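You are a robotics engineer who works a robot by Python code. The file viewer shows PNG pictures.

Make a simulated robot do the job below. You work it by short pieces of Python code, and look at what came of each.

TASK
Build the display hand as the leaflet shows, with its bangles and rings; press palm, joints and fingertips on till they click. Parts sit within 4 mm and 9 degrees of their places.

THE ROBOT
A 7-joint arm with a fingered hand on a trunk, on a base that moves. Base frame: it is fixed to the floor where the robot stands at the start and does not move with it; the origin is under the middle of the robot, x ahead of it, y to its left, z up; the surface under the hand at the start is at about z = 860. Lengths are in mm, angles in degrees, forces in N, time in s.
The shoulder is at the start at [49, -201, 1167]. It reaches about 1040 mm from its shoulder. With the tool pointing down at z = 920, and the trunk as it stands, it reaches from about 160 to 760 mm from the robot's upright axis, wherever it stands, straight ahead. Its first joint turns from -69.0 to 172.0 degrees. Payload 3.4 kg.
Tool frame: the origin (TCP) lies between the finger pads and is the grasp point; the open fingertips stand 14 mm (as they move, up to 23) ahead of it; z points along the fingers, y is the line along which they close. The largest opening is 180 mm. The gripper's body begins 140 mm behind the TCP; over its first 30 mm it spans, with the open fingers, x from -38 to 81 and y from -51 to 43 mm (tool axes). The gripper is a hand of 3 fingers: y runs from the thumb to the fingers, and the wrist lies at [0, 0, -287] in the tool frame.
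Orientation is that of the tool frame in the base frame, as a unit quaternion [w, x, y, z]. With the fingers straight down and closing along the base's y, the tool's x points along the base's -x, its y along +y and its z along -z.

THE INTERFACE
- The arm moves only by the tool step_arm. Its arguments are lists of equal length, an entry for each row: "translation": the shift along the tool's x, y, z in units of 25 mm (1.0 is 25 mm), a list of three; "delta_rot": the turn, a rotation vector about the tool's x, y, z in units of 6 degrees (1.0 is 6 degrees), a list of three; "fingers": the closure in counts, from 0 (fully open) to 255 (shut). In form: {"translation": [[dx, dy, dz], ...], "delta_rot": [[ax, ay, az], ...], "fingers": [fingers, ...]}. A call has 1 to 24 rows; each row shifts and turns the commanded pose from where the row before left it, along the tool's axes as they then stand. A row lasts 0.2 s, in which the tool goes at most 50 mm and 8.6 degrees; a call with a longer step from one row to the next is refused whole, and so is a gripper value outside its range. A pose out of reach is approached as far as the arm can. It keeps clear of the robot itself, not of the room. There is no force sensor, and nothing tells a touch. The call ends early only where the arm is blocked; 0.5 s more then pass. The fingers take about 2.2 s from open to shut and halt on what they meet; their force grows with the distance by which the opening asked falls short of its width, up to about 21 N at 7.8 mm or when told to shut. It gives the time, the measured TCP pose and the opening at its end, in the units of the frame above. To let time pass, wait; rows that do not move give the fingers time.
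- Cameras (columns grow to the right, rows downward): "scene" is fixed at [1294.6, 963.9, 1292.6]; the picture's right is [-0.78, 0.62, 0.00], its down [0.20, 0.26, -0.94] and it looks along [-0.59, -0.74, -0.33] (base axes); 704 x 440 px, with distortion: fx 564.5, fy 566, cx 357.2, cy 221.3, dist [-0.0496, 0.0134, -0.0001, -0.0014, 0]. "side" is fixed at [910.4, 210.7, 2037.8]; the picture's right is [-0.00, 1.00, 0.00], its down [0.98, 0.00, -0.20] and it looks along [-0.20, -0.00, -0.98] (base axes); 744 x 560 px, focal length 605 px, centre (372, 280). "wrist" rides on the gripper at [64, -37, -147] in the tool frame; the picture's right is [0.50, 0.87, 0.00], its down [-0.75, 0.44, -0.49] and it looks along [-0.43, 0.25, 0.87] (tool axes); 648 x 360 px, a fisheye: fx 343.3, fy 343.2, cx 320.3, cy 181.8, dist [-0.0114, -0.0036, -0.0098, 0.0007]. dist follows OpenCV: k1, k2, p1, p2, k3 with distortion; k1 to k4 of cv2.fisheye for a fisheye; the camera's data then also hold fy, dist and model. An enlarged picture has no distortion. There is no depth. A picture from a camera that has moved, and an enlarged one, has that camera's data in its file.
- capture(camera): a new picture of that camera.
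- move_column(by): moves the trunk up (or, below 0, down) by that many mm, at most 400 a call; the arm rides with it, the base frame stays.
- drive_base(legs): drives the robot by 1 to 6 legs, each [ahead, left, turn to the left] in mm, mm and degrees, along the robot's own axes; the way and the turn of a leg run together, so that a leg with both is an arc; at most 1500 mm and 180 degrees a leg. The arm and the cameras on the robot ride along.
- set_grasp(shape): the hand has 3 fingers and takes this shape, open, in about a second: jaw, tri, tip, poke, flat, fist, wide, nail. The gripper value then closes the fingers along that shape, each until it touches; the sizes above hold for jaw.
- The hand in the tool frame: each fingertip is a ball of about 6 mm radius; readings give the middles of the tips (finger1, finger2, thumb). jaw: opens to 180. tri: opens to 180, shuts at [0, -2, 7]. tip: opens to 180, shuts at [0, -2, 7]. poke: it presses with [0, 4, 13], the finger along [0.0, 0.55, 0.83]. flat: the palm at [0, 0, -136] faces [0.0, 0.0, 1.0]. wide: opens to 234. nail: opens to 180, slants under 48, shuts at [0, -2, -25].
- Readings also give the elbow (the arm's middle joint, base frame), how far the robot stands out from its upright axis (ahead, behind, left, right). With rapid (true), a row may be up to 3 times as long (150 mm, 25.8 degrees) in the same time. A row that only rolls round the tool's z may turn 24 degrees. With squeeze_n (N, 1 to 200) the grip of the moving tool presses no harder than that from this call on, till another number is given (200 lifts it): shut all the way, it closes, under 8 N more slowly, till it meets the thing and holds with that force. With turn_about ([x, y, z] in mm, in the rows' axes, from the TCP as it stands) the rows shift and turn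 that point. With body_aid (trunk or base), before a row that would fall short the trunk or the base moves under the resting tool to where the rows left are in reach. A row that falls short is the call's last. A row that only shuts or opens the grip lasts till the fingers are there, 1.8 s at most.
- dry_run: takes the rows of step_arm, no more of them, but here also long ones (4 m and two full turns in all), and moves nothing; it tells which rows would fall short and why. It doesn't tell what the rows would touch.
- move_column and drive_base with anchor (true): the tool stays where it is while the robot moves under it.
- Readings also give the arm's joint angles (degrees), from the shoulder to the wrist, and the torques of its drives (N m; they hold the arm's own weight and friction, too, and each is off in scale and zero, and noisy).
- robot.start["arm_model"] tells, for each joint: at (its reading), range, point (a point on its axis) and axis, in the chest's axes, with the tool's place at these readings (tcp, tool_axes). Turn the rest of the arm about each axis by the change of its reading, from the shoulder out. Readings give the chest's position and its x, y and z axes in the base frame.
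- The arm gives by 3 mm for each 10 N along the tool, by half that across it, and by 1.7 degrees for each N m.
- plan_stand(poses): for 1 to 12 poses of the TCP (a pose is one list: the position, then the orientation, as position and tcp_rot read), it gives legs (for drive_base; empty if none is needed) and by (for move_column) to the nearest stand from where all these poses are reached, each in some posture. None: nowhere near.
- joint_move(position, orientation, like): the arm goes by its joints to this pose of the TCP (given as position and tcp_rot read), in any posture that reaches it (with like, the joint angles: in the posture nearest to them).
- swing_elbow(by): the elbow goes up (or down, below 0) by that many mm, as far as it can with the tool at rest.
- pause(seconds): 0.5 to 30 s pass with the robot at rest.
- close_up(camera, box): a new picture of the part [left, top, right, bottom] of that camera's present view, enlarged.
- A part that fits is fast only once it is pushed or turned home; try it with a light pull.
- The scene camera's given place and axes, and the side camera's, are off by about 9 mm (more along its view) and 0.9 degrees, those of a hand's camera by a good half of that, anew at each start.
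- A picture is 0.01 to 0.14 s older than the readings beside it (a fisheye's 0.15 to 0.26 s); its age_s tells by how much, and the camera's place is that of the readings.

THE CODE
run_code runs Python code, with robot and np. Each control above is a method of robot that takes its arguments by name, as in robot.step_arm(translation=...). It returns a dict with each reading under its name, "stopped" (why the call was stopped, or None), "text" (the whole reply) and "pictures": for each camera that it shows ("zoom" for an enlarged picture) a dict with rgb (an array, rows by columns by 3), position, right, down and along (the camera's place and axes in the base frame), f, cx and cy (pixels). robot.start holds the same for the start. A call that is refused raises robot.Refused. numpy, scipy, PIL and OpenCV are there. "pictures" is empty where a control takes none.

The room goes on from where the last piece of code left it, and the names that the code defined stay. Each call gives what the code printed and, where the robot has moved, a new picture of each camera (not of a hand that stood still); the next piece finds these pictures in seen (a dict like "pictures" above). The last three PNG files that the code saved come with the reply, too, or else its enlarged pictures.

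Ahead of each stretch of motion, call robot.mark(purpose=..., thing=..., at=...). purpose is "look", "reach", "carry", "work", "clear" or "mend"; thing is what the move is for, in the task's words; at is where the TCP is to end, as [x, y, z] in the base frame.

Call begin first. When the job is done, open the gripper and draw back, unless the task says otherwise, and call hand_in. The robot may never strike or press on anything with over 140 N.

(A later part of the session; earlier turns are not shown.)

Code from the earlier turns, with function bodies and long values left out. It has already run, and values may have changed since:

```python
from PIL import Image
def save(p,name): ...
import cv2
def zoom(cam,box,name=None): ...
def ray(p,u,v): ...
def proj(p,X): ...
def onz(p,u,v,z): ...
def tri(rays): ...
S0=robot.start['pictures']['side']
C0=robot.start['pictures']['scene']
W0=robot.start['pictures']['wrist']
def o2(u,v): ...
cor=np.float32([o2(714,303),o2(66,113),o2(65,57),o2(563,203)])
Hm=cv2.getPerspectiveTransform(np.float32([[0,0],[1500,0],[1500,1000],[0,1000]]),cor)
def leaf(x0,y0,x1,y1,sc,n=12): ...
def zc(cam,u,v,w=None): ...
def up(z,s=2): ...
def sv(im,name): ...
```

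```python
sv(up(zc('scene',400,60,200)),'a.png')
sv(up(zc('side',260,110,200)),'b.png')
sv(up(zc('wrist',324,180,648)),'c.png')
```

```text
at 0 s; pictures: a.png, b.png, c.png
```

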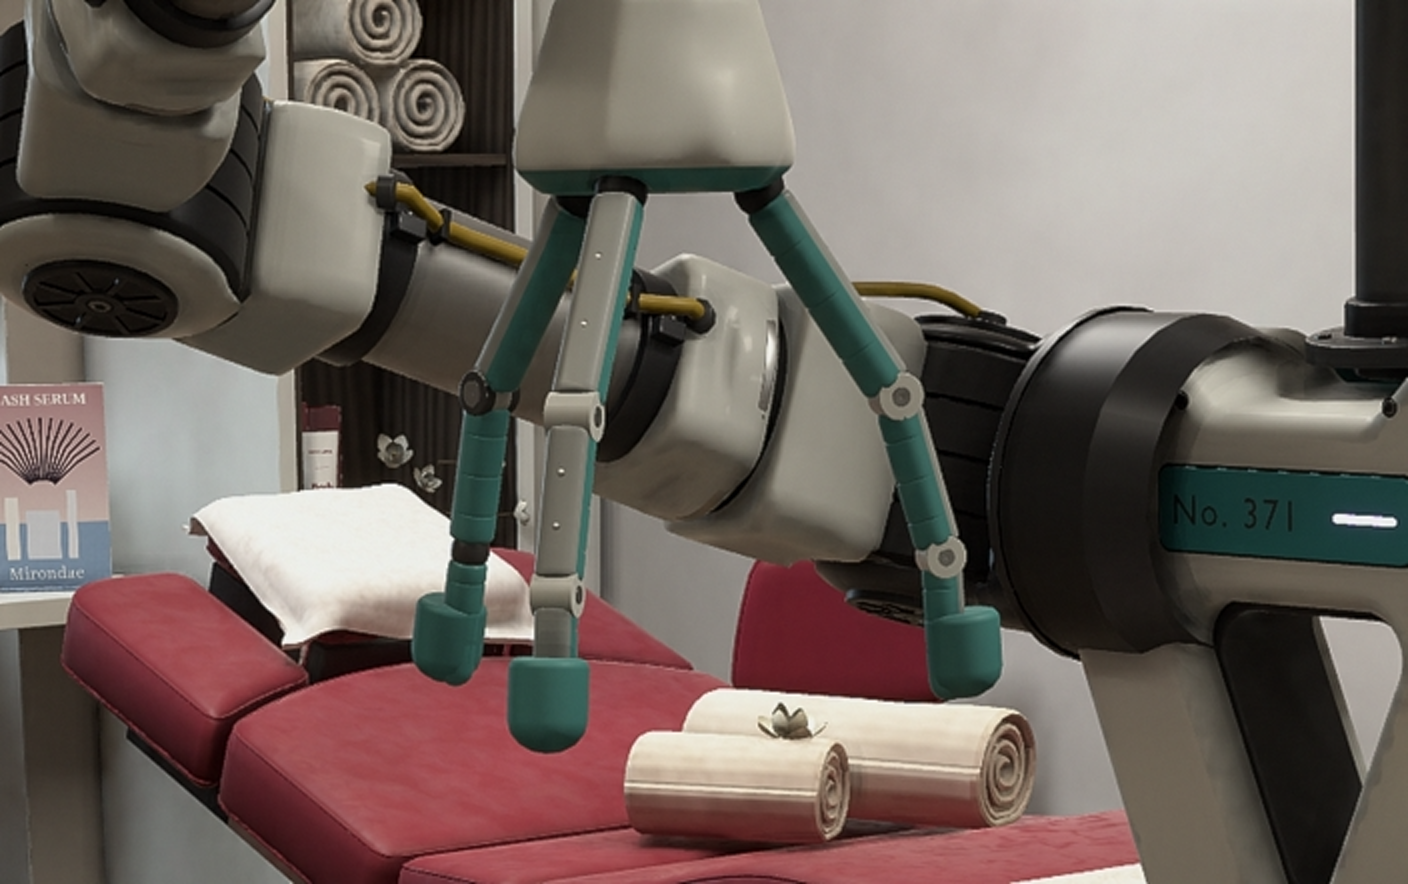

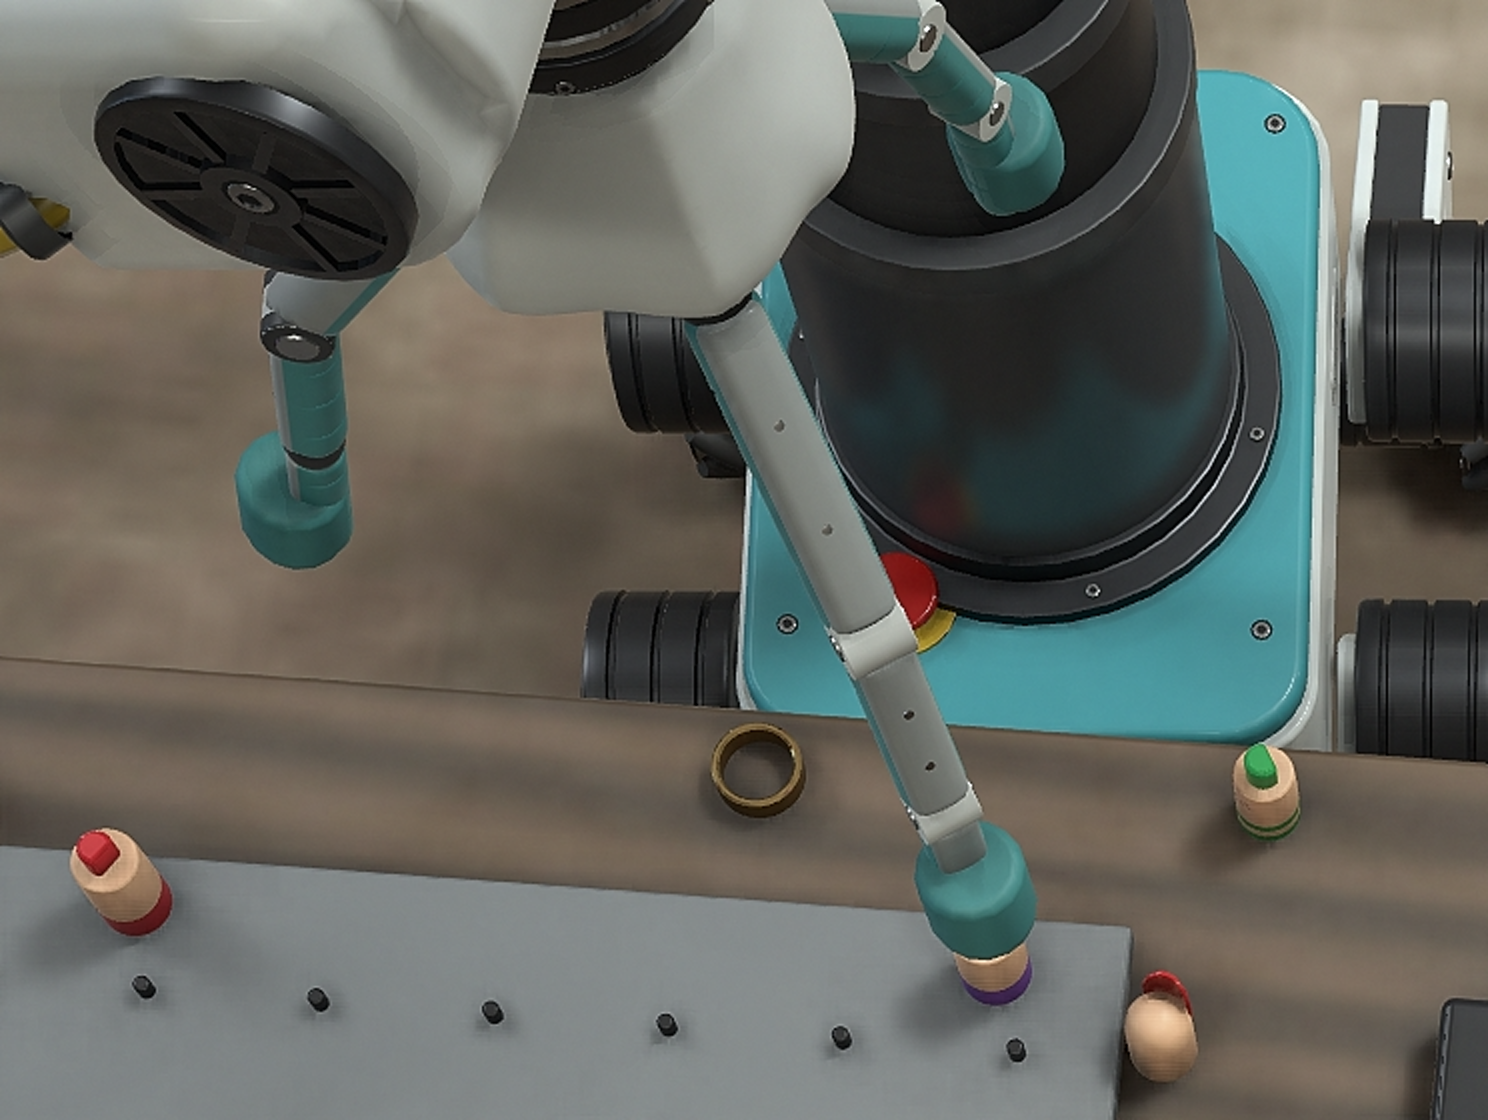

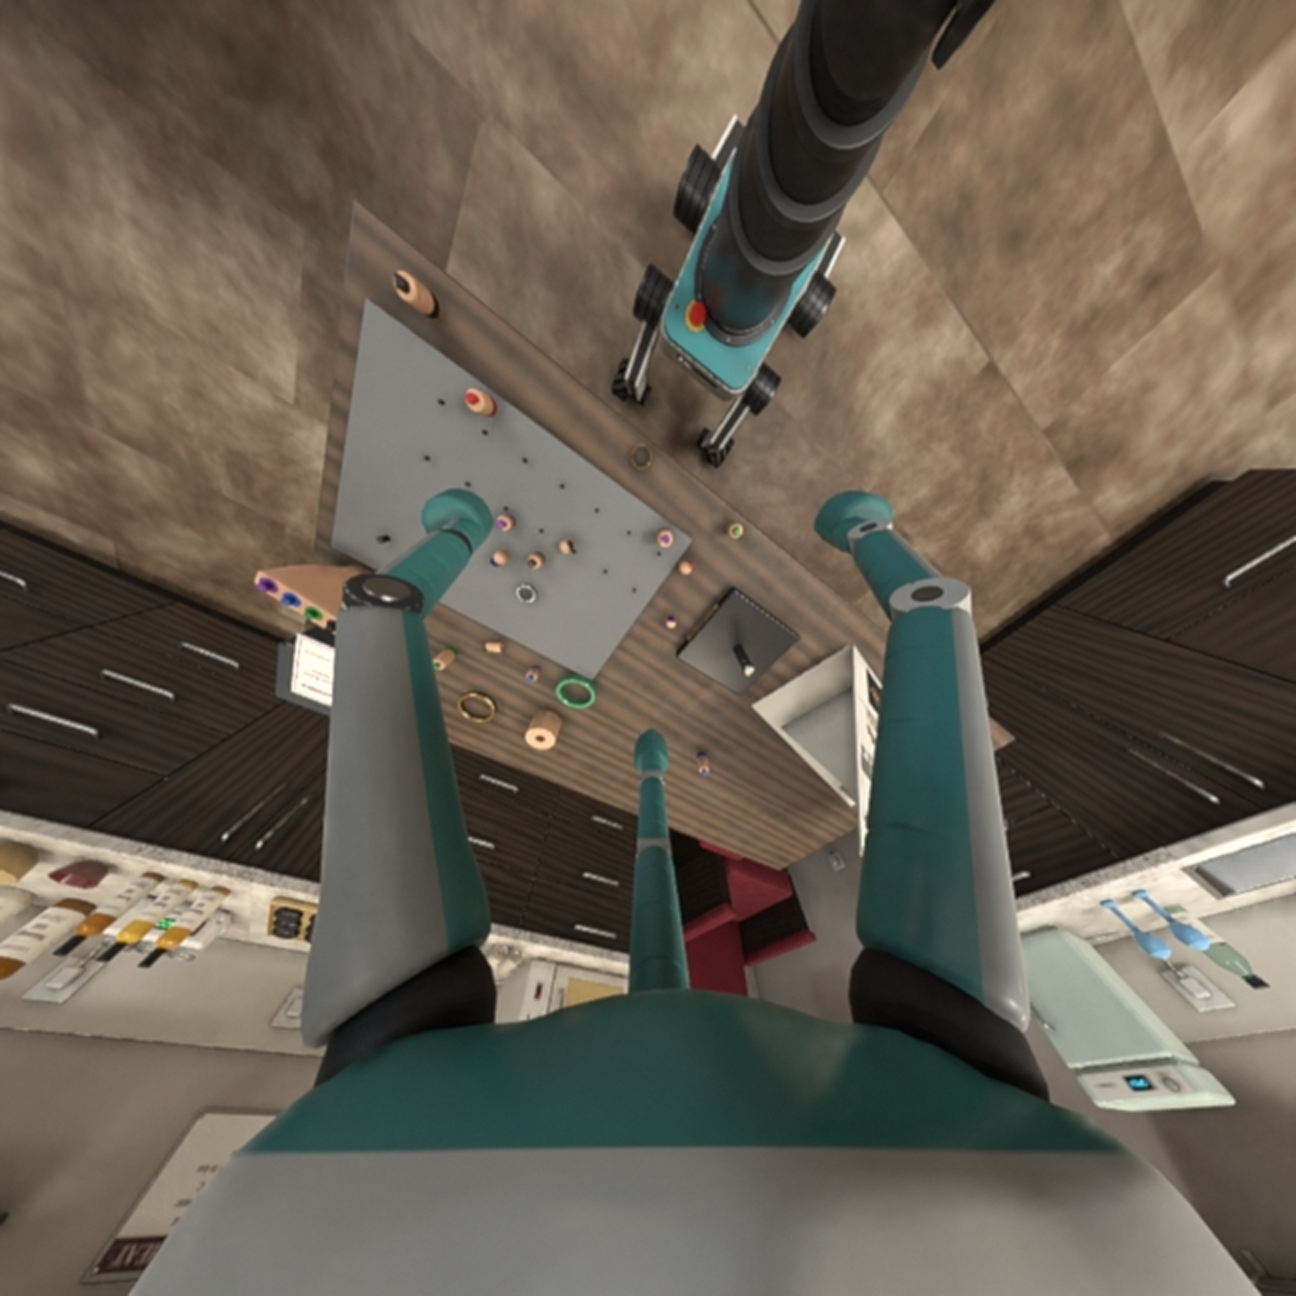

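```python
from scipy.spatial.transform import Rotation as Rot
from scipy.optimize import least_squares
from scipy import ndimage as ndi
np.set_printoptions(precision=2,suppress=True,linewidth=160)
z=zc('wrist',200,100); print({a:b for a,b in z.items() if a!='rgb'}, z['rgb'].shape)
z=zc('scene',300,200); print({a:b for a,b in z.items() if a!='rgb'}, z['rgb'].shape)
k=300/744
pegs_px={'p%d'%i:(60+u*k,110+v*k) for i,(u,v) in enumerate([(237,138),(295,143),(353,147),(411,151),(470,155),(529,159),(587,163),(226,210),(285,214),(343,218),(402,223),(461,227),(520,231),(579,236),(174,353)])}
PT={n:onz(S0,u,v,868) for n,(u,v) in pegs_px.items()}
for n in PT: print(n,PT[n],proj(C0,PT[n]),proj(W0,PT[n]))
sv(up(zc('wrist',220,70,216)),'a.png')
sv(up(zc('wrist',410,175,160)),'b.png')
sv(up(zc('wrist',190,230,180)),'c.png')
```

```text
{'position': array([ 378.3,    2.1, 1288.2]), 'right': array([-0.5 ,  0.87,  0.  ]), 'down': array([0.75, 0.43, 0.49]), 'along': array([ 0.43,  0.25, -0.87]), 'f': 1676.8, 'cx': 978.2, 'cy': 767.0, 'age_s': 0.223} (648, 648, 3)
{'position': array([1294.6,  963.9, 1292.6]), 'right': array([-0.78,  0.62,  0.  ]), 'down': array([ 0.2 ,  0.26, -0.94]), 'along': array([-0.59, -0.74, -0.33]), 'f': 3390.1, 'cx': 692.9, 'cy': 345.7, 'age_s': 0.05} (442, 704, 3)
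p0 [ 430.04 -235.79  868.  ] [[330.68 190.89]] [[137.53 -30.63]]
p1 [ 434.26 -187.45  868.  ] [[340.13 195.12]] [[164.9  -16.58]]
p2 [ 437.59 -139.22  868.  ] [[350.32 199.5 ]] [[194.87  -1.1 ]]
p3 [440.91 -91.06 868.  ] [[361.03 204.1 ]] [[226.71  16.31]]
p4 [444.23 -42.12 868.  ] [[372.53 209.03]] [[260.33  35.65]]
p5 [447.55   6.77 868.  ] [[384.66 214.24]] [[294.29  56.22]]
p6 [450.87  54.77 868.  ] [[397.23 219.65]] [[327.07  77.11]]
p7 [ 492.79 -240.03  868.  ] [[310.64 194.63]] [[117.7   11.49]]
p8 [ 496.06 -191.41  868.  ] [[320.14 199.01]] [[144.22  25.66]]
p9 [ 499.32 -143.67  868.  ] [[329.95 203.54]] [[172.52  41.25]]
p10 [503.43 -95.12 868.  ] [[340.21 208.47]] [[202.95  59.15]]
p11 [506.68 -46.68 868.  ] [[351.3  213.59]] [[234.86  77.61]]
p12 [509.93   1.71 868.  ] [[363.02 218.99]] [[267.29  96.83]]
p13 [514.03  50.07 868.  ] [[375.13 224.8 ]] [[299.11 116.87]]
p14 [ 613.79 -272.41  868.  ] [[264.6  200.17]] [[78.6  81.44]]
at 0 s; pictures: a.png, b.png, c.png
```

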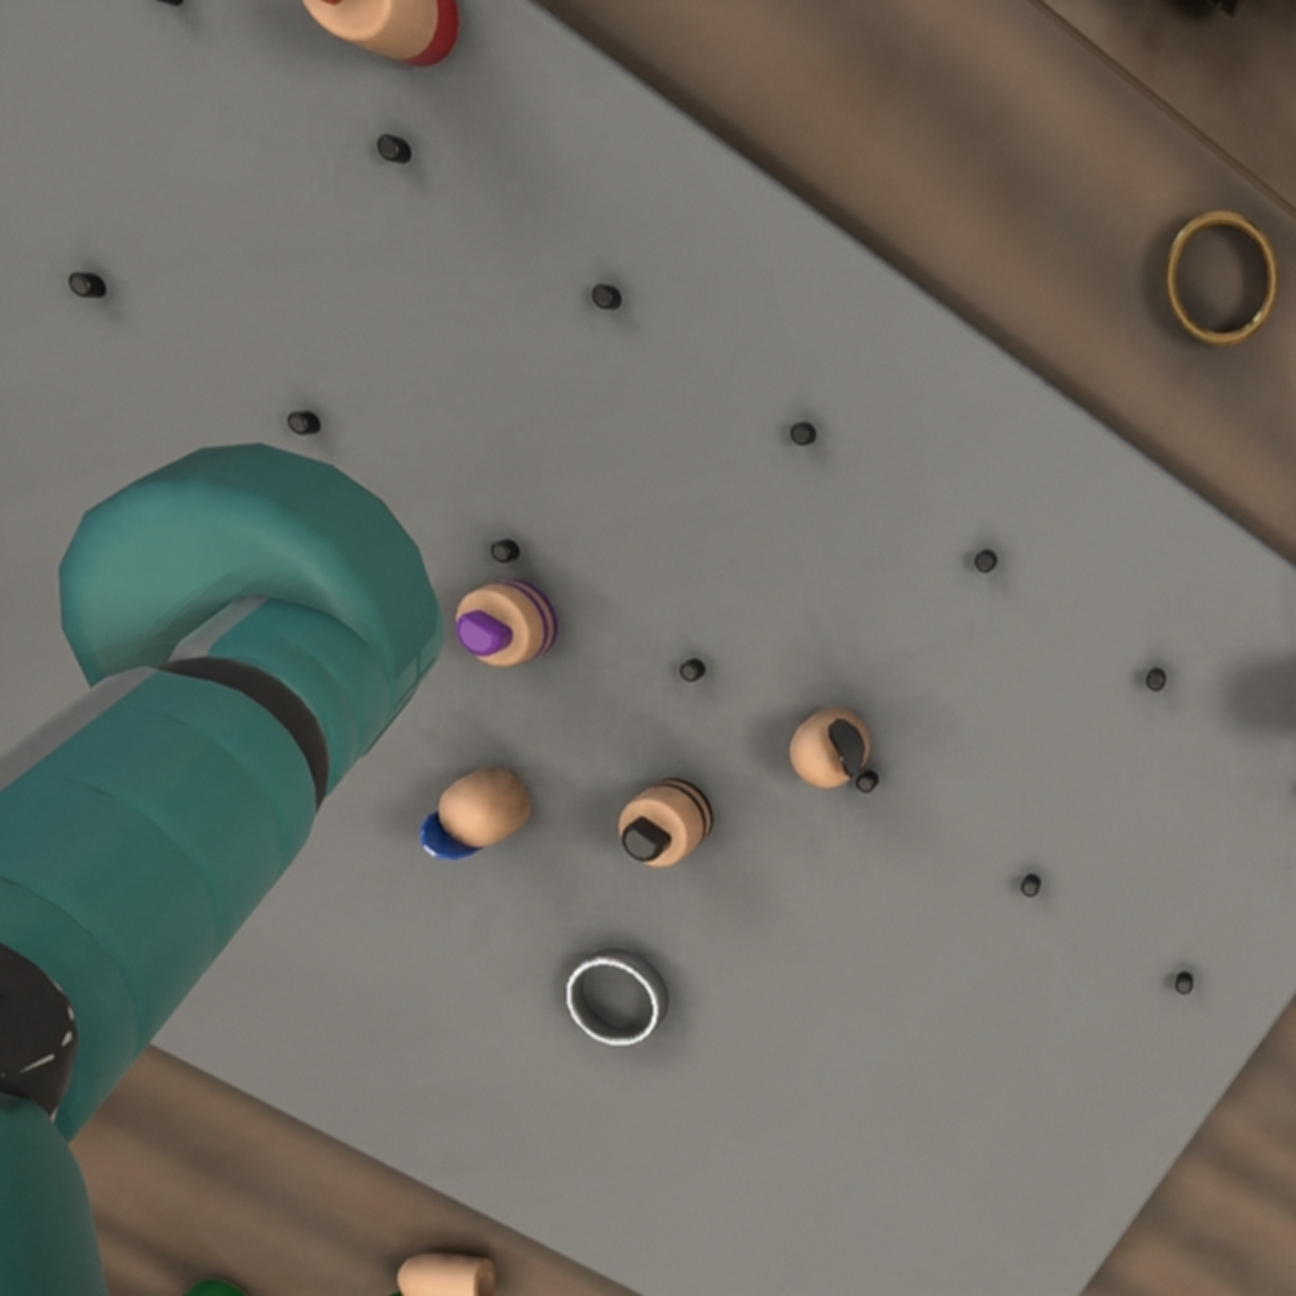

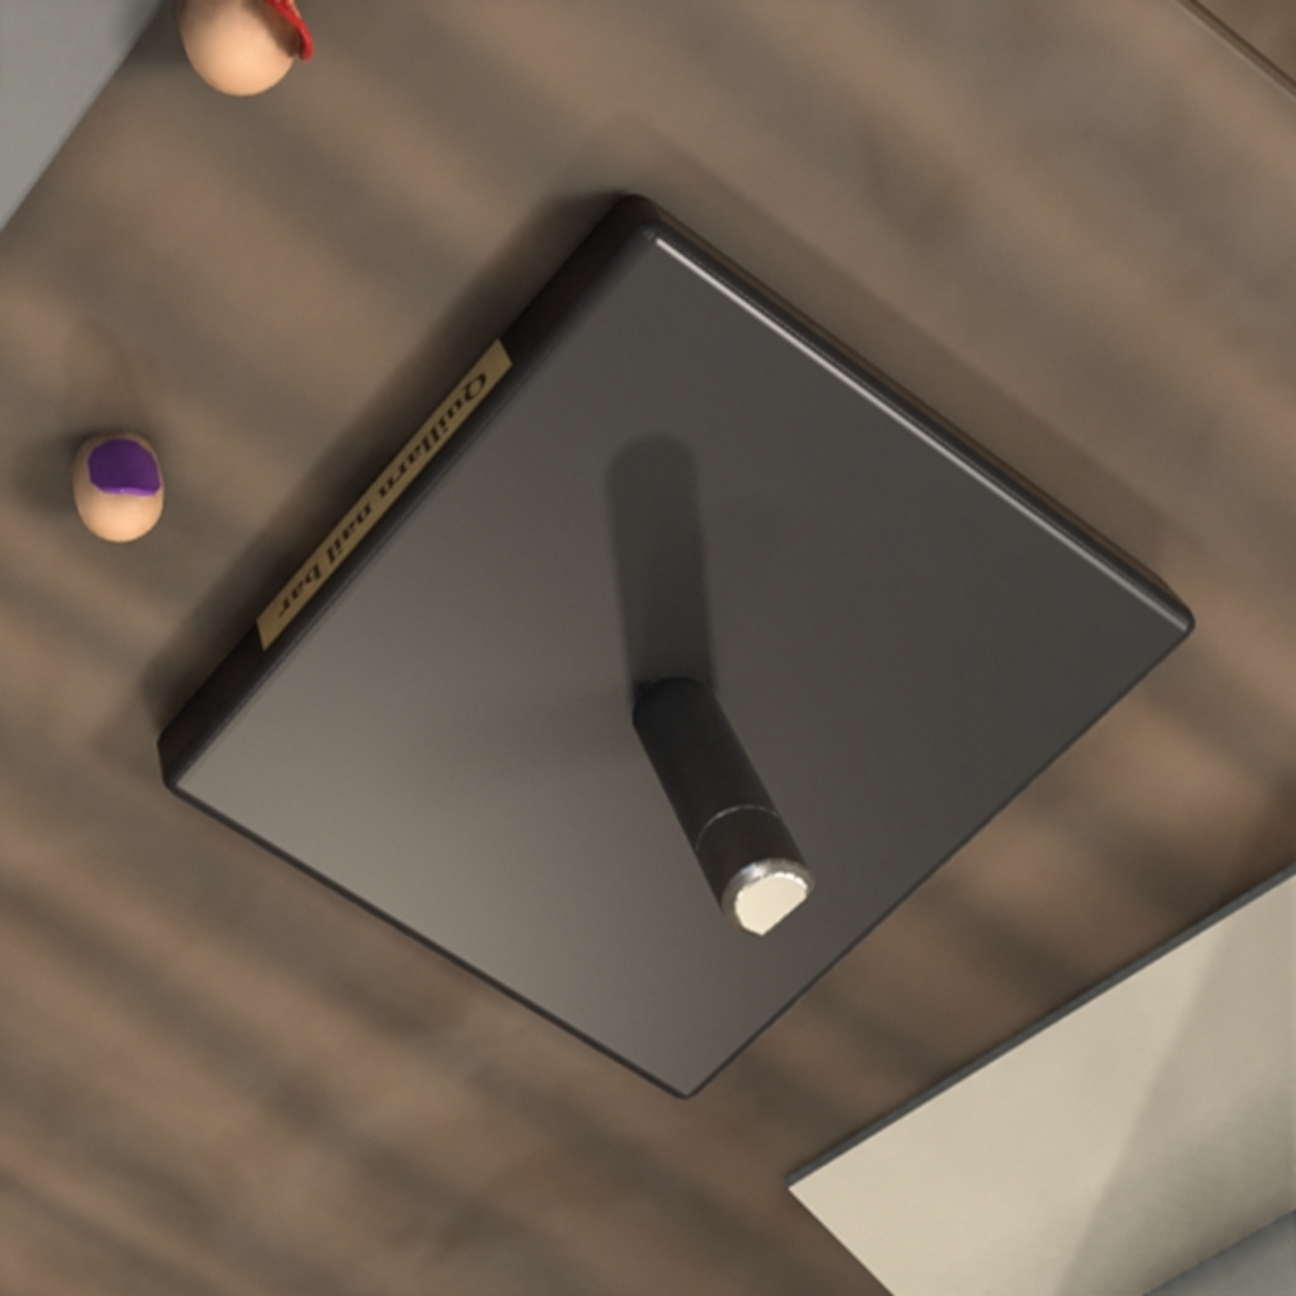

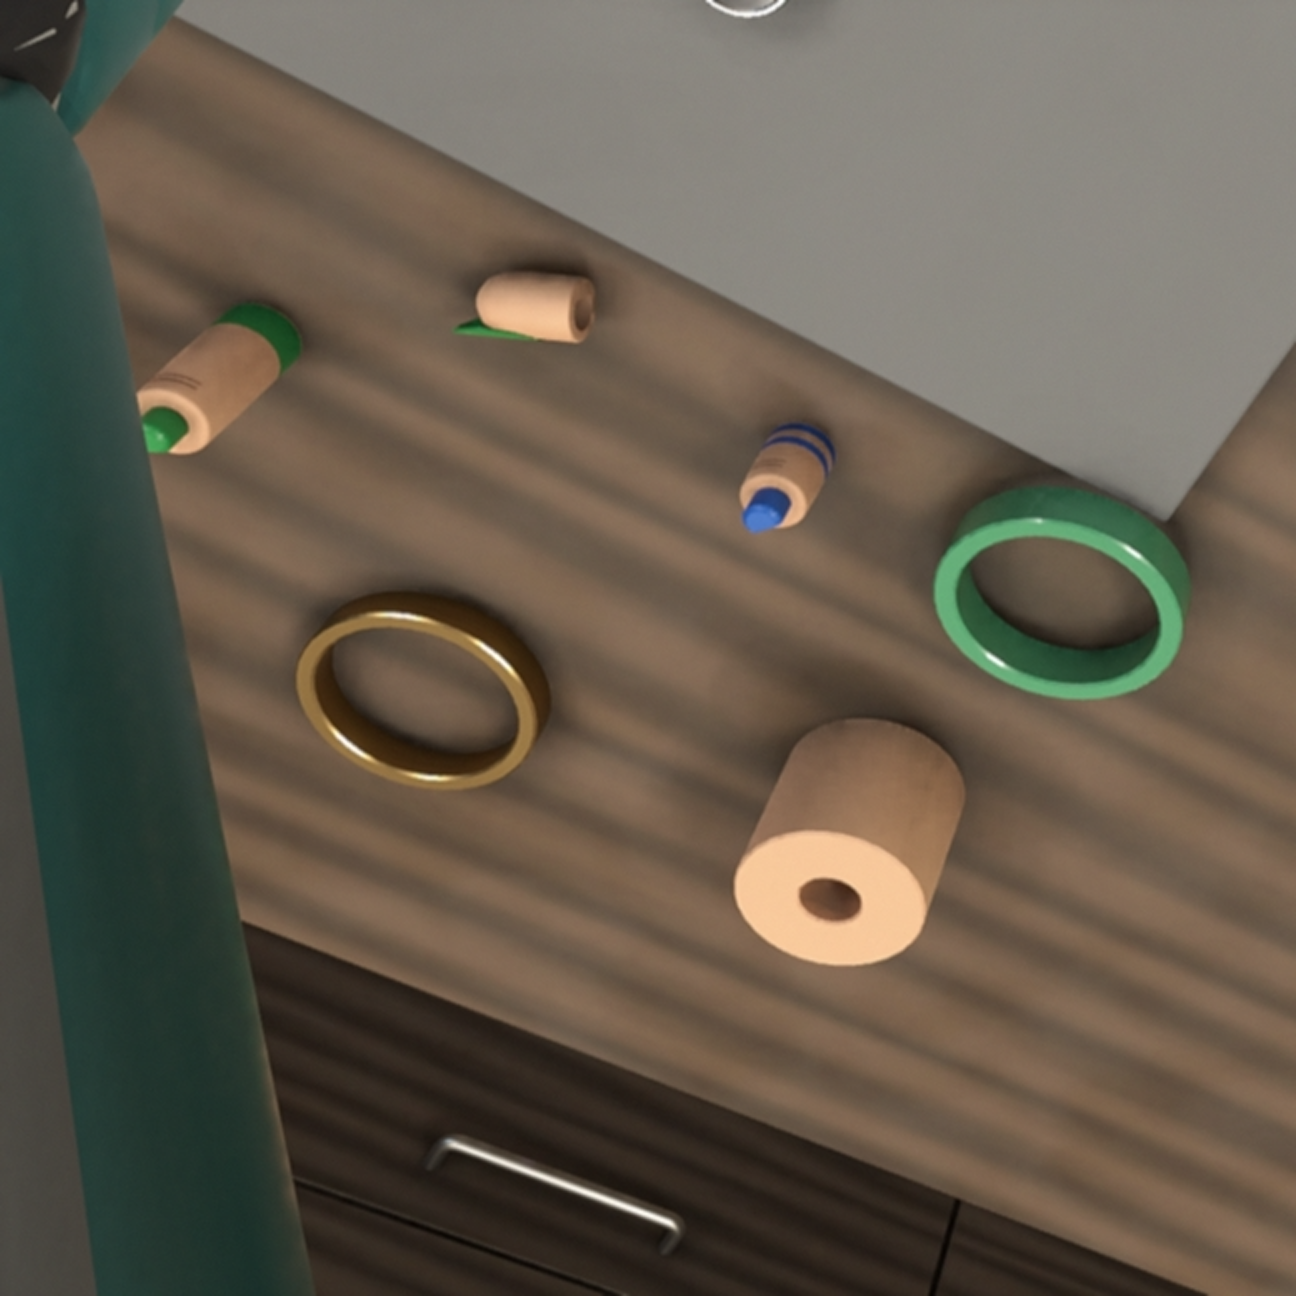

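```python
lib = r'''
import numpy as np, cv2
from PIL import Image
from scipy.spatial.transform import Rotation as Rot
from scipy.optimize import least_squares
from scipy import ndimage as ndi
def axes(p):
    M=np.stack([p['right'],p['down'],p['along']],1).astype(float)
    U,_,Vt=np.linalg.svd(M);return U@Vt
def campose(p,cal=None):
    cal=CAL if cal is None else cal
    c=cal[p['cam']];R=p['Rn'];o=np.array(p['position'],float)
    return o+R@c[:3], R@Rot.from_rotvec(np.radians(c[3:6])).as_matrix(), 1+c[6]/100
def P(p,X,cal=None):
    o,R,s=campose(p,cal);c=(np.atleast_2d(X)-o)@R
    return np.stack([c[:,0]/c[:,2]*p['f']*s+p['cx'],c[:,1]/c[:,2]*p.get('fy',p['f'])*s+p['cy']],1)
def RAY(p,u,v,cal=None):
    o,R,s=campose(p,cal);d=R@np.array([(u-p['cx'])/p['f']/s,(v-p['cy'])/p.get('fy',p['f'])/s,1]);return o,d/np.linalg.norm(d)
def ONZ(p,u,v,z):
    o,d=RAY(p,u,v);return o+d*(z-o[2])/d[2]
def nominal(cam):
    if cam=='side': return S0
    if cam=='scene': return C0
    return WN[0]
def Z(cam,X,w=None,mag=6):
    """enlarged picture centred on world point X"""
    p=dict(nominal(cam));p['cam']=cam;p['Rn']=axes(p)
    o,R,s=campose(p);p2=dict(p,position=o,right=R[:,0],down=R[:,1],along=R[:,2])
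    u,v=proj(p2,X)[0]
    W,H={'side':(744,560),'scene':(704,440),'wrist':(648,360)}[cam]
    w=int(round(w or W/mag));h=w if cam=='wrist' else int(round(w*H/W))
    l=int(round(min(max(u-w/2,0),W-w)));t=int(round(min(max(v-h/2,0),H-h)))
    z=robot.close_up(camera=cam,box=[l,t,l+w,t+h])['pictures']['zoom']
    z['cam']=cam;z['Rn']=axes(z);return z
def wn():
    WN[0]=robot.capture(camera='wrist')['pictures']['wrist'];return WN[0]
def blob(z,uv,rad=22,fr=0.58):
    g=z['rgb'].astype(float).mean(2);u,v=int(uv[0]),int(uv[1])
    if u-rad<0 or v-rad<0 or u+rad>=g.shape[1] or v+rad>=g.shape[0]: return None
    s=g[v-rad:v+rad,u-rad:u+rad];S=4
    s=cv2.resize(s,None,fx=S,fy=S,interpolation=cv2.INTER_CUBIC)
    bg=np.percentile(s,60);m=s<bg*fr
    lab,n=ndi.label(m)
    if n==0: return None
    best=None
    for i in range(1,n+1):
        yy,xx=np.nonzero(lab==i)
        if len(xx)<300 or xx.min()==0 or yy.min()==0 or xx.max()==s.shape[1]-1 or yy.max()==s.shape[0]-1: continue
        h=cv2.convexHull(np.stack([xx,yy],1).astype(np.float32));M=cv2.moments(h)
        c=np.array([M['m10']/M['m00']+.5,M['m01']/M['m00']+.5])/S+[u-rad,v-rad]
        d=np.linalg.norm(c-uv)
        if best is None or d<best[0]: best=(d,c,M['m00']/S/S)
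    return None if best is None else best[1:]
'''
CAL={c:np.zeros(7) for c in('side','scene','wrist')};WN=[W0]
exec(lib)
tiles=[]
OBS=[]
for cam in('side','scene','wrist'):
    row=[]
    for n,X in PT.items():
        z=Z(cam,X,w=(160 if cam=='wrist' and proj(W0,X)[0,1]<30 else None));uv=P(z,X)[0]
        im=cv2.copyMakeBorder(z['rgb'],200,200,200,200,cv2.BORDER_CONSTANT)
        u,v=np.clip(uv,-100,800).astype(int)+200
        t=im[v-75:v+75,u-75:u+75].copy()
        if t.shape[:2]!=(150,150): t=np.zeros((150,150,3),np.uint8)
        cv2.drawMarker(t,(75,75),(255,0,0),cv2.MARKER_CROSS,8,1);cv2.putText(t,n,(2,12),0,.45,(255,255,0))
        row.append(t)
    row.append(np.zeros_like(row[0]))
    tiles+= [np.hstack(row[:8]),np.hstack(row[8:])]
sv(np.vstack(tiles),'a.png')
```

```text
at 0 s; pictures: a.png
```

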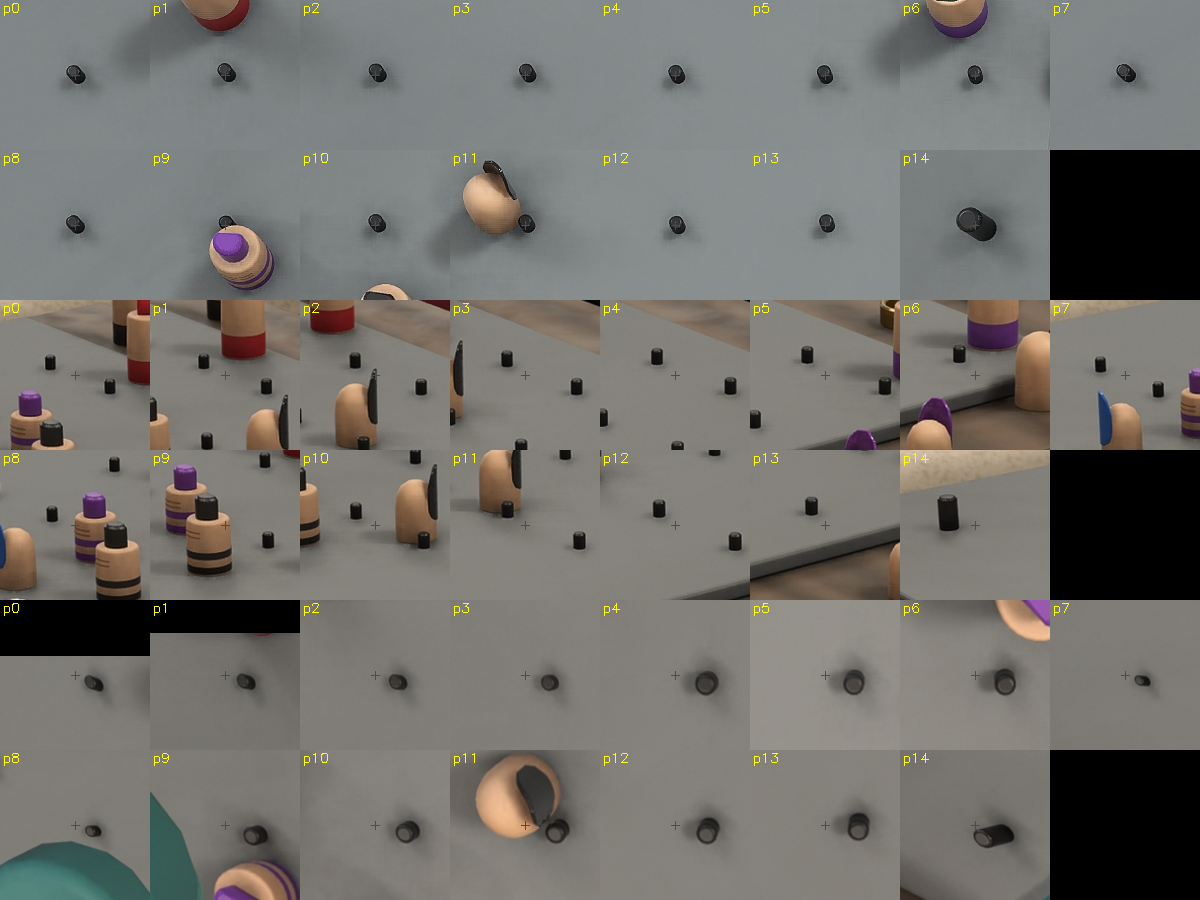

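```python
def strip(z): return {k:v for k,v in z.items() if k!='rgb'}
OBS=[]
skip={('side','p9'),('side','p11'),('scene','p9'),('wrist','p11'),('scene','p11')}
for cam,off in(('side',(0,0)),('scene',(-21,-16)),('wrist',(24,7))):
    for n,X in PT.items():
        if (cam,n) in skip: continue
        z=Z(cam,X,w=(160 if cam=='wrist' and proj(W0,X)[0,1]<30 else None));uv=P(z,X)[0]+off
        b=blob(z,uv,rad=34 if n=='p14' else 26,fr=0.62 if cam=='wrist' else 0.56)
        if b is None: print('miss',cam,n);continue
        OBS.append(dict(p=strip(z),n=n,uv=b[0],s=0.4))
PT.pop('p11')
def bundle(verbose=True):
    names=[n for n in PT if sum(o['n']==n for o in OBS)>=2]
    obs=[o for o in OBS if o['n'] in names]
    cams=['side','scene','wrist']
    x0=np.concatenate([CAL[c] for c in cams]+[PT[n] for n in names])
    def un(x): return {c:x[7*i:7*i+7] for i,c in enumerate(cams)},{n:x[21+3*i:24+3*i] for i,n in enumerate(names)}
    def res(x):
        cal,pt=un(x);r=[]
        for o in obs: r+=list((P(o['p'],pt[o['n']],cal)[0]-o['uv'])/o['s'])
        for c in cams:
            k=0.55 if c=='wrist' else 1
            r+=list(cal[c]/np.array([5*k,5*k,8*k,.55*k,.55*k,.55*k,0.2]))
        zz=np.array([pt[n][2] for n in names if n[0]=='p' and n[1:].isdigit() and n!='p14'])
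        r+=list((zz-zz.mean())/0.05)
        return np.array(r)
    s=least_squares(res,x0,loss='soft_l1',f_scale=2)
    cal,pt=un(s.x);CAL.update(cal);PT.update(pt)
    if verbose:
        for c in cams: print(c,CAL[c], 'rms',np.sqrt(np.mean([np.sum((P(o['p'],pt[o['n']])[0]-o['uv'])**2) for o in obs if o['p']['cam']==c])))
        for n in names: print(n,PT[n])
bundle()
```

```text
side [ 2.48 -3.52 -1.57 -0.24  0.28 -0.19 -0.  ] rms 0.12182588011835671
scene [-0.59  4.53  3.51 -0.14  0.46  1.17  0.04] rms 0.15806637886805328
wrist [-0.95  0.79 -1.63 -0.65  0.04 -0.08 -0.01] rms 0.11241436577586372
p0 [ 433.57 -226.51  869.17]
p1 [ 436.85 -178.27  869.17]
p2 [ 440.18 -129.98  869.17]
p3 [443.48 -81.71 869.16]
p4 [446.77 -33.49 869.17]
p5 [450.1   14.78 869.17]
p6 [453.35  62.94 869.18]
p7 [ 495.9  -230.72  869.16]
p8 [ 499.17 -182.45  869.17]
p10 [505.78 -85.92 869.17]
p12 [512.3   10.42 869.15]
p13 [515.64  58.72 869.16]
p14 [ 617.93 -261.22  873.  ]
at 0 s; pictures: 140_zoom.png, 141_zoom.png, 142_zoom.png
```

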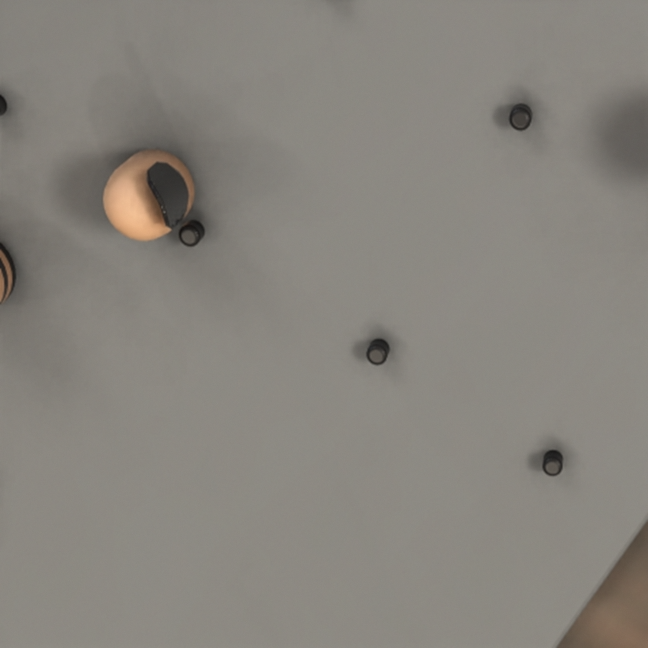

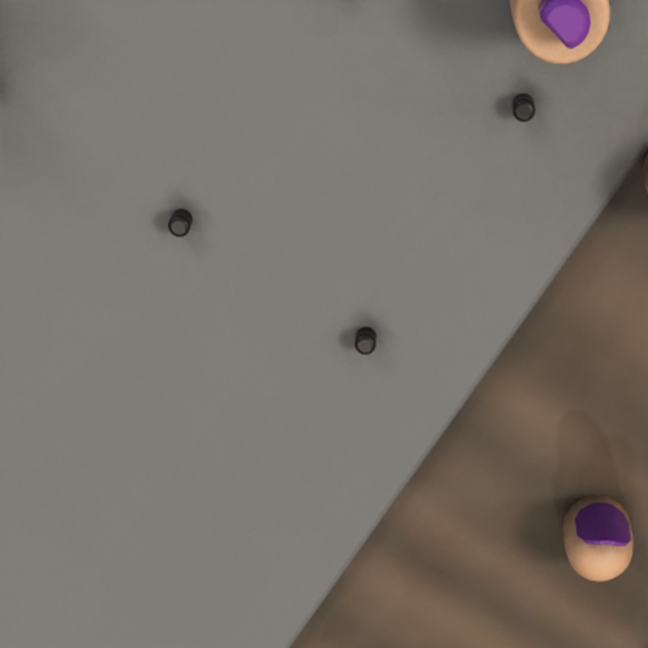

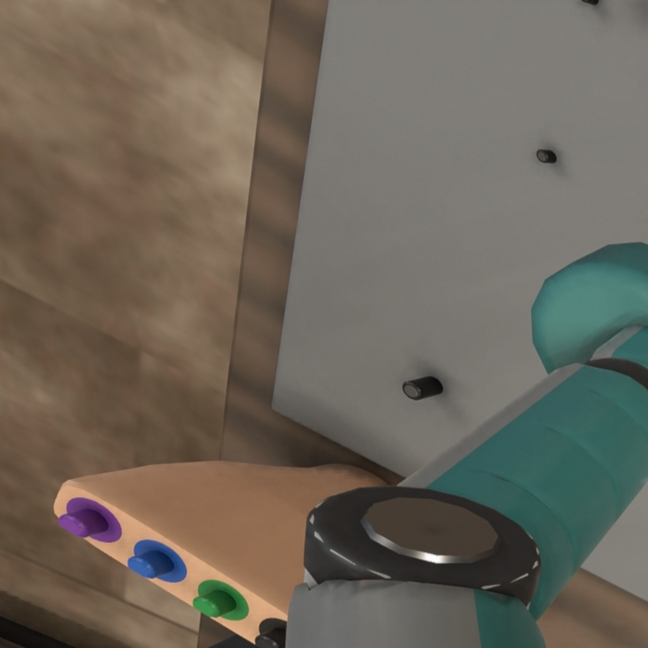

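```python
def q2R(q): return Rot.from_quat([q[1],q[2],q[3],q[0]]).as_matrix()
def R2q(R): q=Rot.from_matrix(R).as_quat();return [q[3],q[0],q[1],q[2]]
ST=dict(robot.start)
def tips(st=None):
    st=st or ST
    return np.array(st['position'])+np.array(st['fingertips'])@q2R(st['tcp_rot']).T
def crop(z,X,rad,S=2,draw=None):
    uv=P(z,X)[0];u,v=int(round(uv[0])),int(round(uv[1]))
    M=np.array([[S,0,(rad-u+.5)*S-.5],[0,S,(rad-v+.5)*S-.5]],float)
    im=cv2.warpAffine(z['rgb'],M,(int(2*rad*S),int(2*rad*S)),flags=cv2.INTER_CUBIC)
    for d in (draw or []):
        pts,col=d[0],d[1]
        q=(P(z,pts)-[u-rad,v-rad])*S-.5
        if len(d)>2 and d[2]=='line': cv2.polylines(im,[np.round(q*16).astype(np.int32)],False,col,1,cv2.LINE_AA,4)
        else:
            for a in q: cv2.circle(im,(int(round(a[0]*16)),int(round(a[1]*16))),16,col,-1,cv2.LINE_AA,4)
    return im
def circ(c,r,R=np.eye(3),n=48,a0=0,a1=360):
    a=np.radians(np.linspace(a0,a1,n));return np.array(c)+np.stack([r*np.cos(a),r*np.sin(a),0*a],1)@R.T
def grid(ims,n):
    h=max(i.shape[0] for i in ims);w=max(i.shape[1] for i in ims)
    ims=[cv2.copyMakeBorder(i,0,h-i.shape[0],0,w-i.shape[1],cv2.BORDER_CONSTANT) for i in ims]
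    while len(ims)%n: ims.append(np.zeros_like(ims[0]))
    return np.vstack([np.hstack(ims[i:i+n]) for i in range(0,len(ims),n)])
ims=[]
for cam in('scene','side','wrist'):
    for t in tips():
        z=Z(cam,t,w=216 if cam=='wrist' else None);o,R,_=campose(z)
        d=(t-o)/np.linalg.norm(t-o);e1=np.cross(d,R[:,1]);e1/=np.linalg.norm(e1);B=np.stack([e1,np.cross(d,e1),d],1)
        rad=140 if cam=='wrist' else 70
        ims.append(crop(z,t,rad,S=210/rad,draw=[(circ(t,6,B),(255,0,0),'line'),(t[None],(255,255,0))]))
sv(grid(ims,3),'a.png')
```

```text
at 0 s; pictures: a.png
```

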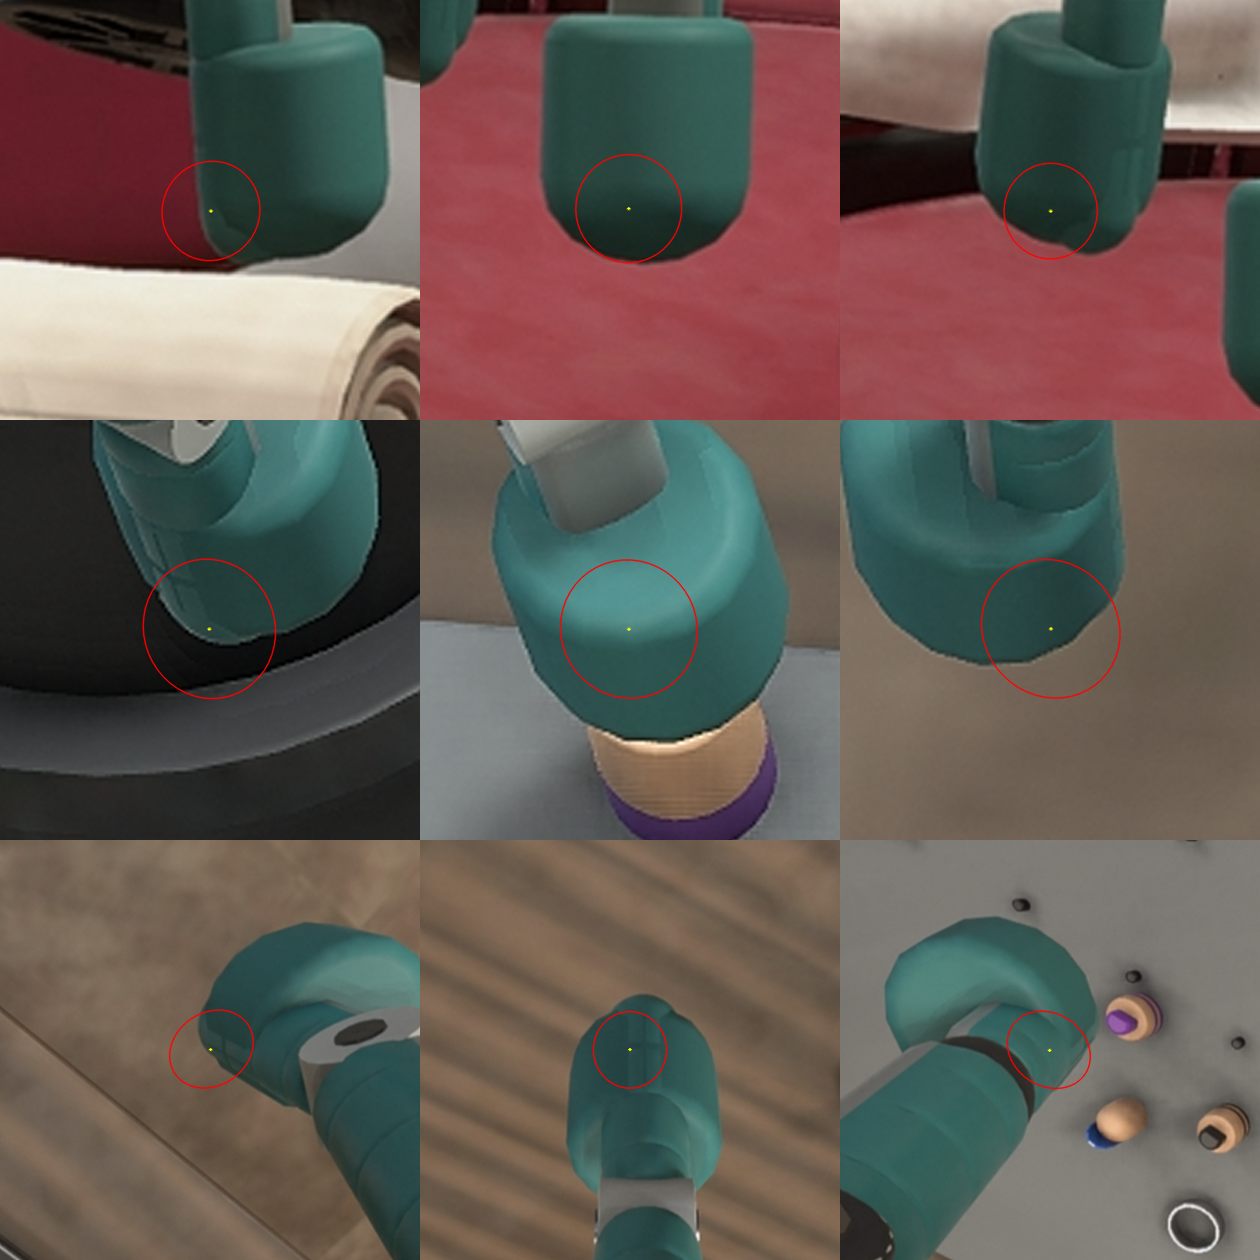

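```python
lib2=r'''
def prep(z):
    if 'F' not in z:
        a=z['rgb'].astype(np.float32)
        z['F']=cv2.GaussianBlur(a,(0,0),0.8 if z['cam']!='wrist' else 1.2)
    return z['F']
def samp(F,q):
    sh=q.shape[:-1];q=q.reshape(-1,2)
    return np.stack([ndi.map_coordinates(F[...,c],[q[:,1]-.5,q[:,0]-.5],order=1,mode='nearest') for c in range(3)],-1).reshape(sh+(3,))
def isteal(c): return (c[...,1]>c[...,0]*1.25+3)&(c[...,2]>c[...,0]*1.2+3)&(c[...,2]<c[...,1]*1.25)&(c[...,2]>c[...,1]*0.75)
def edges(z,curves,rng,thr=3.0,noteal=True):
    F=prep(z);U=[];N=[]
    for c in curves:
        q=P(z,c);t=np.gradient(q,axis=0);t/=np.linalg.norm(t,axis=1)[:,None]+1e-9
        U.append(q);N.append(np.stack([-t[:,1],t[:,0]],1))
    U=np.vstack(U);N=np.vstack(N);T=np.stack([N[:,1],-N[:,0]],1)
    s=np.arange(-rng-1,rng+1.01,0.5)
    prof=np.mean([samp(F,U[:,None]+N[:,None]*s[None,:,None]+T[:,None]*k) for k in(-1,0,1)],0)
    g=np.linalg.norm(prof[:,2:]-prof[:,:-2],axis=2);s=s[1:-1]
    pk=np.zeros_like(g,bool);pk[:,1:-1]=(g[:,1:-1]>=g[:,:-2])&(g[:,1:-1]>g[:,2:])
    sc=np.where(pk,g**0.7*np.exp(-0.5*(s/(0.7*rng))**2),0)
    i=sc.argmax(1);k=np.arange(len(U));i=np.clip(i,1,len(s)-2)
    a,b,c=g[k,i-1],g[k,i],g[k,i+1];d=s[i]+0.5*np.clip(0.5*(a-c)/np.minimum(a-2*b+c,-1e-6),-1,1)
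    H,W=F.shape[:2]
    ok=(sc.max(1)>0)&(b>thr)&(U[:,0]>2)&(U[:,1]>2)&(U[:,0]<W-2)&(U[:,1]<H-2)
    E=U+N*d[:,None]
    if noteal: ok&=~isteal(samp(F,E+3*N))&~isteal(samp(F,E-3*N))
    return E,N,ok,np.minimum(b/12,1)
def fit(model,p,free,zs,rngs=(2.5,1.5,.8,.5),prior=None,noteal=True,verbose=True):
    """rngs in mm"""
    p=dict(p);p0=dict(p);prior=prior or {}
    for rg in rngs:
        D=[]
        for z in zs:
            o=campose(z)[0];cs=model(p,o,z['cam'])
            if not cs: continue
            sc=z['f']/((cs[0][0]-o)@campose(z)[1][:,2])
            D.append((z,o,sc)+edges(z,cs,max(rg*sc,2),noteal=noteal))
        def res(x):
            q=dict(p);q.update(zip(free,x));r=[]
            for z,o,sc,E,N,ok,w in D:
                U=P(z,np.vstack(model(q,o,z['cam'])));r.append((((U-E)*N).sum(1)*w/sc)[ok])
            r.append(np.array([(q[k]-p0[k])/prior.get(k,50)*0.1 for k in free]))
            return np.concatenate(r)
        s=least_squares(res,[p[k] for k in free],loss='cauchy',f_scale=max(rg/4,0.12),x_scale=1.0,max_nfev=30)
        p.update(zip(free,map(float,s.x)))
    info=[]
    for z,o,sc,E,N,ok,w in D:
        r=(((P(z,np.vstack(model(p,o,z['cam'])))-E)*N).sum(1)/sc)
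        info.append('%s %d/%d med%.2f'%(z['cam'],(ok&(abs(r)<.3)).sum(),len(ok),np.median(abs(r[ok])) if ok.any() else -1))
    if verbose: print({k:round(p[k],2) for k in free},info)
    return p
def frame(p):
    R=Rot.from_rotvec(np.radians([p.get('tx',0),p.get('ty',0),0])).as_matrix()@Rot.from_euler('z',p.get('yaw',0),degrees=True).as_matrix()
    if 'R0' in p: R=p['R0']@R
    return np.array([p['x'],p['y'],p['z']]),R
def arc(h,r,a0,a1,n):
    a=np.linspace(a0,a1,n);return np.stack([r*np.cos(a),r*np.sin(a),h+0*a],1)
def sil(ol,h0,r0,h1,r1,n=12):
    ph=np.arctan2(ol[1],ol[0]);d=np.hypot(ol[0],ol[1]);k=(r1-r0)/(h1-h0)
    cs=(r0+k*(ol[2]-h0))/d
    cs=np.clip(cs,-.999,.999)
    out=[];t=np.linspace(0,1,n)
    for sg in(1,-1):
        a=ph+sg*np.arccos(cs);r=r0+(r1-r0)*t
        out.append(np.stack([r*np.cos(a),r*np.sin(a),h0+(h1-h0)*t],1))
    return out
def near(ol,h,r,n=20,half=75):
    ph=np.arctan2(ol[1],ol[0]);return arc(h,r,ph-np.radians(half),ph+np.radians(half),n)
def far(ol,h,r,n=20,half=75):
    ph=np.arctan2(ol[1],ol[0])+np.pi;return arc(h,r,ph-np.radians(half),ph+np.radians(half),n)
def wrap(f):
    def m(p,o,cam=None):
        c,R=frame(p);return [k@R.T+c for k in f(p,(o-c)@R,cam)]
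    return m
@wrap
def m_tube(p,ol,cam):
    return [far(ol,p['h']-p.get('e',0.3),p['r']-p.get('e',.3),30,85),arc(p['h']-.2,p['ri'],0,6.2,30),near(ol,0.3,p['r']-.3,30)]+sil(ol,1,p['r'],p['h']-1,p['r'])
def show(model,p,zs,radmm,size=400,X=None):
    ims=[]
    for z in zs:
        o,R,_=campose(z);cs=model(p,o,z['cam']);A=np.vstack(cs);Xc=(A.max(0)+A.min(0))/2 if X is None else X
        rad=int(radmm*z['f']/((Xc-o)@R[:,2]))
        ims.append(crop(z,Xc,rad,size/2/rad,draw=[(c,(255,255,0)) for c in cs]))
    return ims
def tiny(): Image.fromarray(np.zeros((8,8,3),np.uint8)).save('a.png')
'''
exec(lib2)
S0c=dict(S0,cam='side',Rn=axes(S0))
ZT=860.0
rough={'cyl':(278,361,45),'bgreen':(290.5,309,5),'bgold':(214,375,5),'post':(386,198,50),
'Pblack':(141.5,130.5,25),'Pred':(175.5,152.5,25),'Ppurple':(293,163,25),'Pgreen':(179.5,324.5,25),'Pblue':(441.5,326,25),
'Mpurple':(200.5,203,20),'Mblack':(224,215,20),'Mblue':(250,307.5,15),'Mgreen':(330,141,15),
'Tblue':(203,225,18),'Tblack':(240.5,197.5,18),'Tred':(316,173.5,14),'Tpurple':(329,213,12),'Tgreen':(214.5,299.5,9),
'Rsilver':(225.5,242.5,10),'Rgold':(261.5,138,5)}
RP={n:ONZ(S0c,u,v,ZT+h) for n,(u,v,h) in rough.items()}
for n in RP: print(n,RP[n])
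PIC={n:[Z(c,RP[n],w=(130 if c=='wrist' else None)) for c in('side','scene','wrist')] for n in RP}
M={};ims=[]
for n,r,ri,h in(('cyl',27,9,46),('bgreen',33,28,10),('bgold',32,28,8),('Rsilver',13,11,9),('Rgold',12,10,9)):
    p=dict(x=RP[n][0],y=RP[n][1],z=ZT+(5.5 if n=='Rsilver' else 0),r=r,ri=ri,h=h)
    M[n]=fit(m_tube,p,['x','y','z','r','ri','h'],PIC[n],rngs=(4,3,2,1,.6))
    ims+=show(m_tube,M[n],PIC[n],r*1.45,300)
sv(grid(ims,6),'a.png')
```

```text
cyl [832.24  43.93 905.  ]
bgreen [728.18  58.71 865.  ]
bgold [857.05 -83.66 865.  ]
post [514.02 244.4  910.  ]
Pblack [ 364.45 -255.31  885.  ]
Pred [ 411.8  -182.52  885.  ]
Ppurple [432.45  56.6  885.  ]
Pgreen [ 762.7  -150.13  885.  ]
Pblue [762.19 351.99 885.  ]
Mpurple [ 517.06 -126.61  880.  ]
Mblack [541.77 -78.21 880.  ]
Mblue [727.31 -18.75 875.  ]
Mgreen [379.6  129.84 875.  ]
Tblue [ 562.24 -119.37  878.  ]
Tblack [504.16 -47.56 878.  ]
Tred [450.25 102.67 874.  ]
Tpurple [533.4 130.7 872. ]
Tgreen [711.02 -90.13 869.  ]
Rsilver [595.8  -74.61 870.  ]
Rgold [369.62 -13.28 865.  ]
{'x': 831.22, 'y': 41.45, 'z': 858.83, 'r': 26.23, 'ri': 8.52, 'h': 45.09} ['side 104/114 med0.13', 'scene 69/114 med0.16', 'wrist 103/114 med0.12']
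{'x': 728.35, 'y': 59.33, 'z': 862.13, 'r': 33.51, 'ri': 27.7, 'h': 11.76} ['side 92/114 med0.08', 'scene 31/114 med0.30', 'wrist 38/114 med0.24']
{'x': 856.17, 'y': -83.36, 'z': 857.8, 'r': 32.09, 'ri': 28.42, 'h': 9.37} ['side 95/114 med0.12', 'scene 56/114 med0.19', 'wrist 41/114 med0.28']
{'x': 597.4, 'y': -73.64, 'z': 866.2, 'r': 11.71, 'ri': 10.86, 'h': 8.83} ['side 75/114 med0.19', 'scene 57/114 med0.26', 'wrist 49/114 med0.28']
{'x': 369.52, 'y': -12.39, 'z': 857.57, 'r': 11.15, 'ri': 10.66, 'h': 10.92} ['side 82/114 med0.16', 'scene 35/114 med0.27', 'wrist 19/114 med0.27']
at 0 s; pictures: a.png
```

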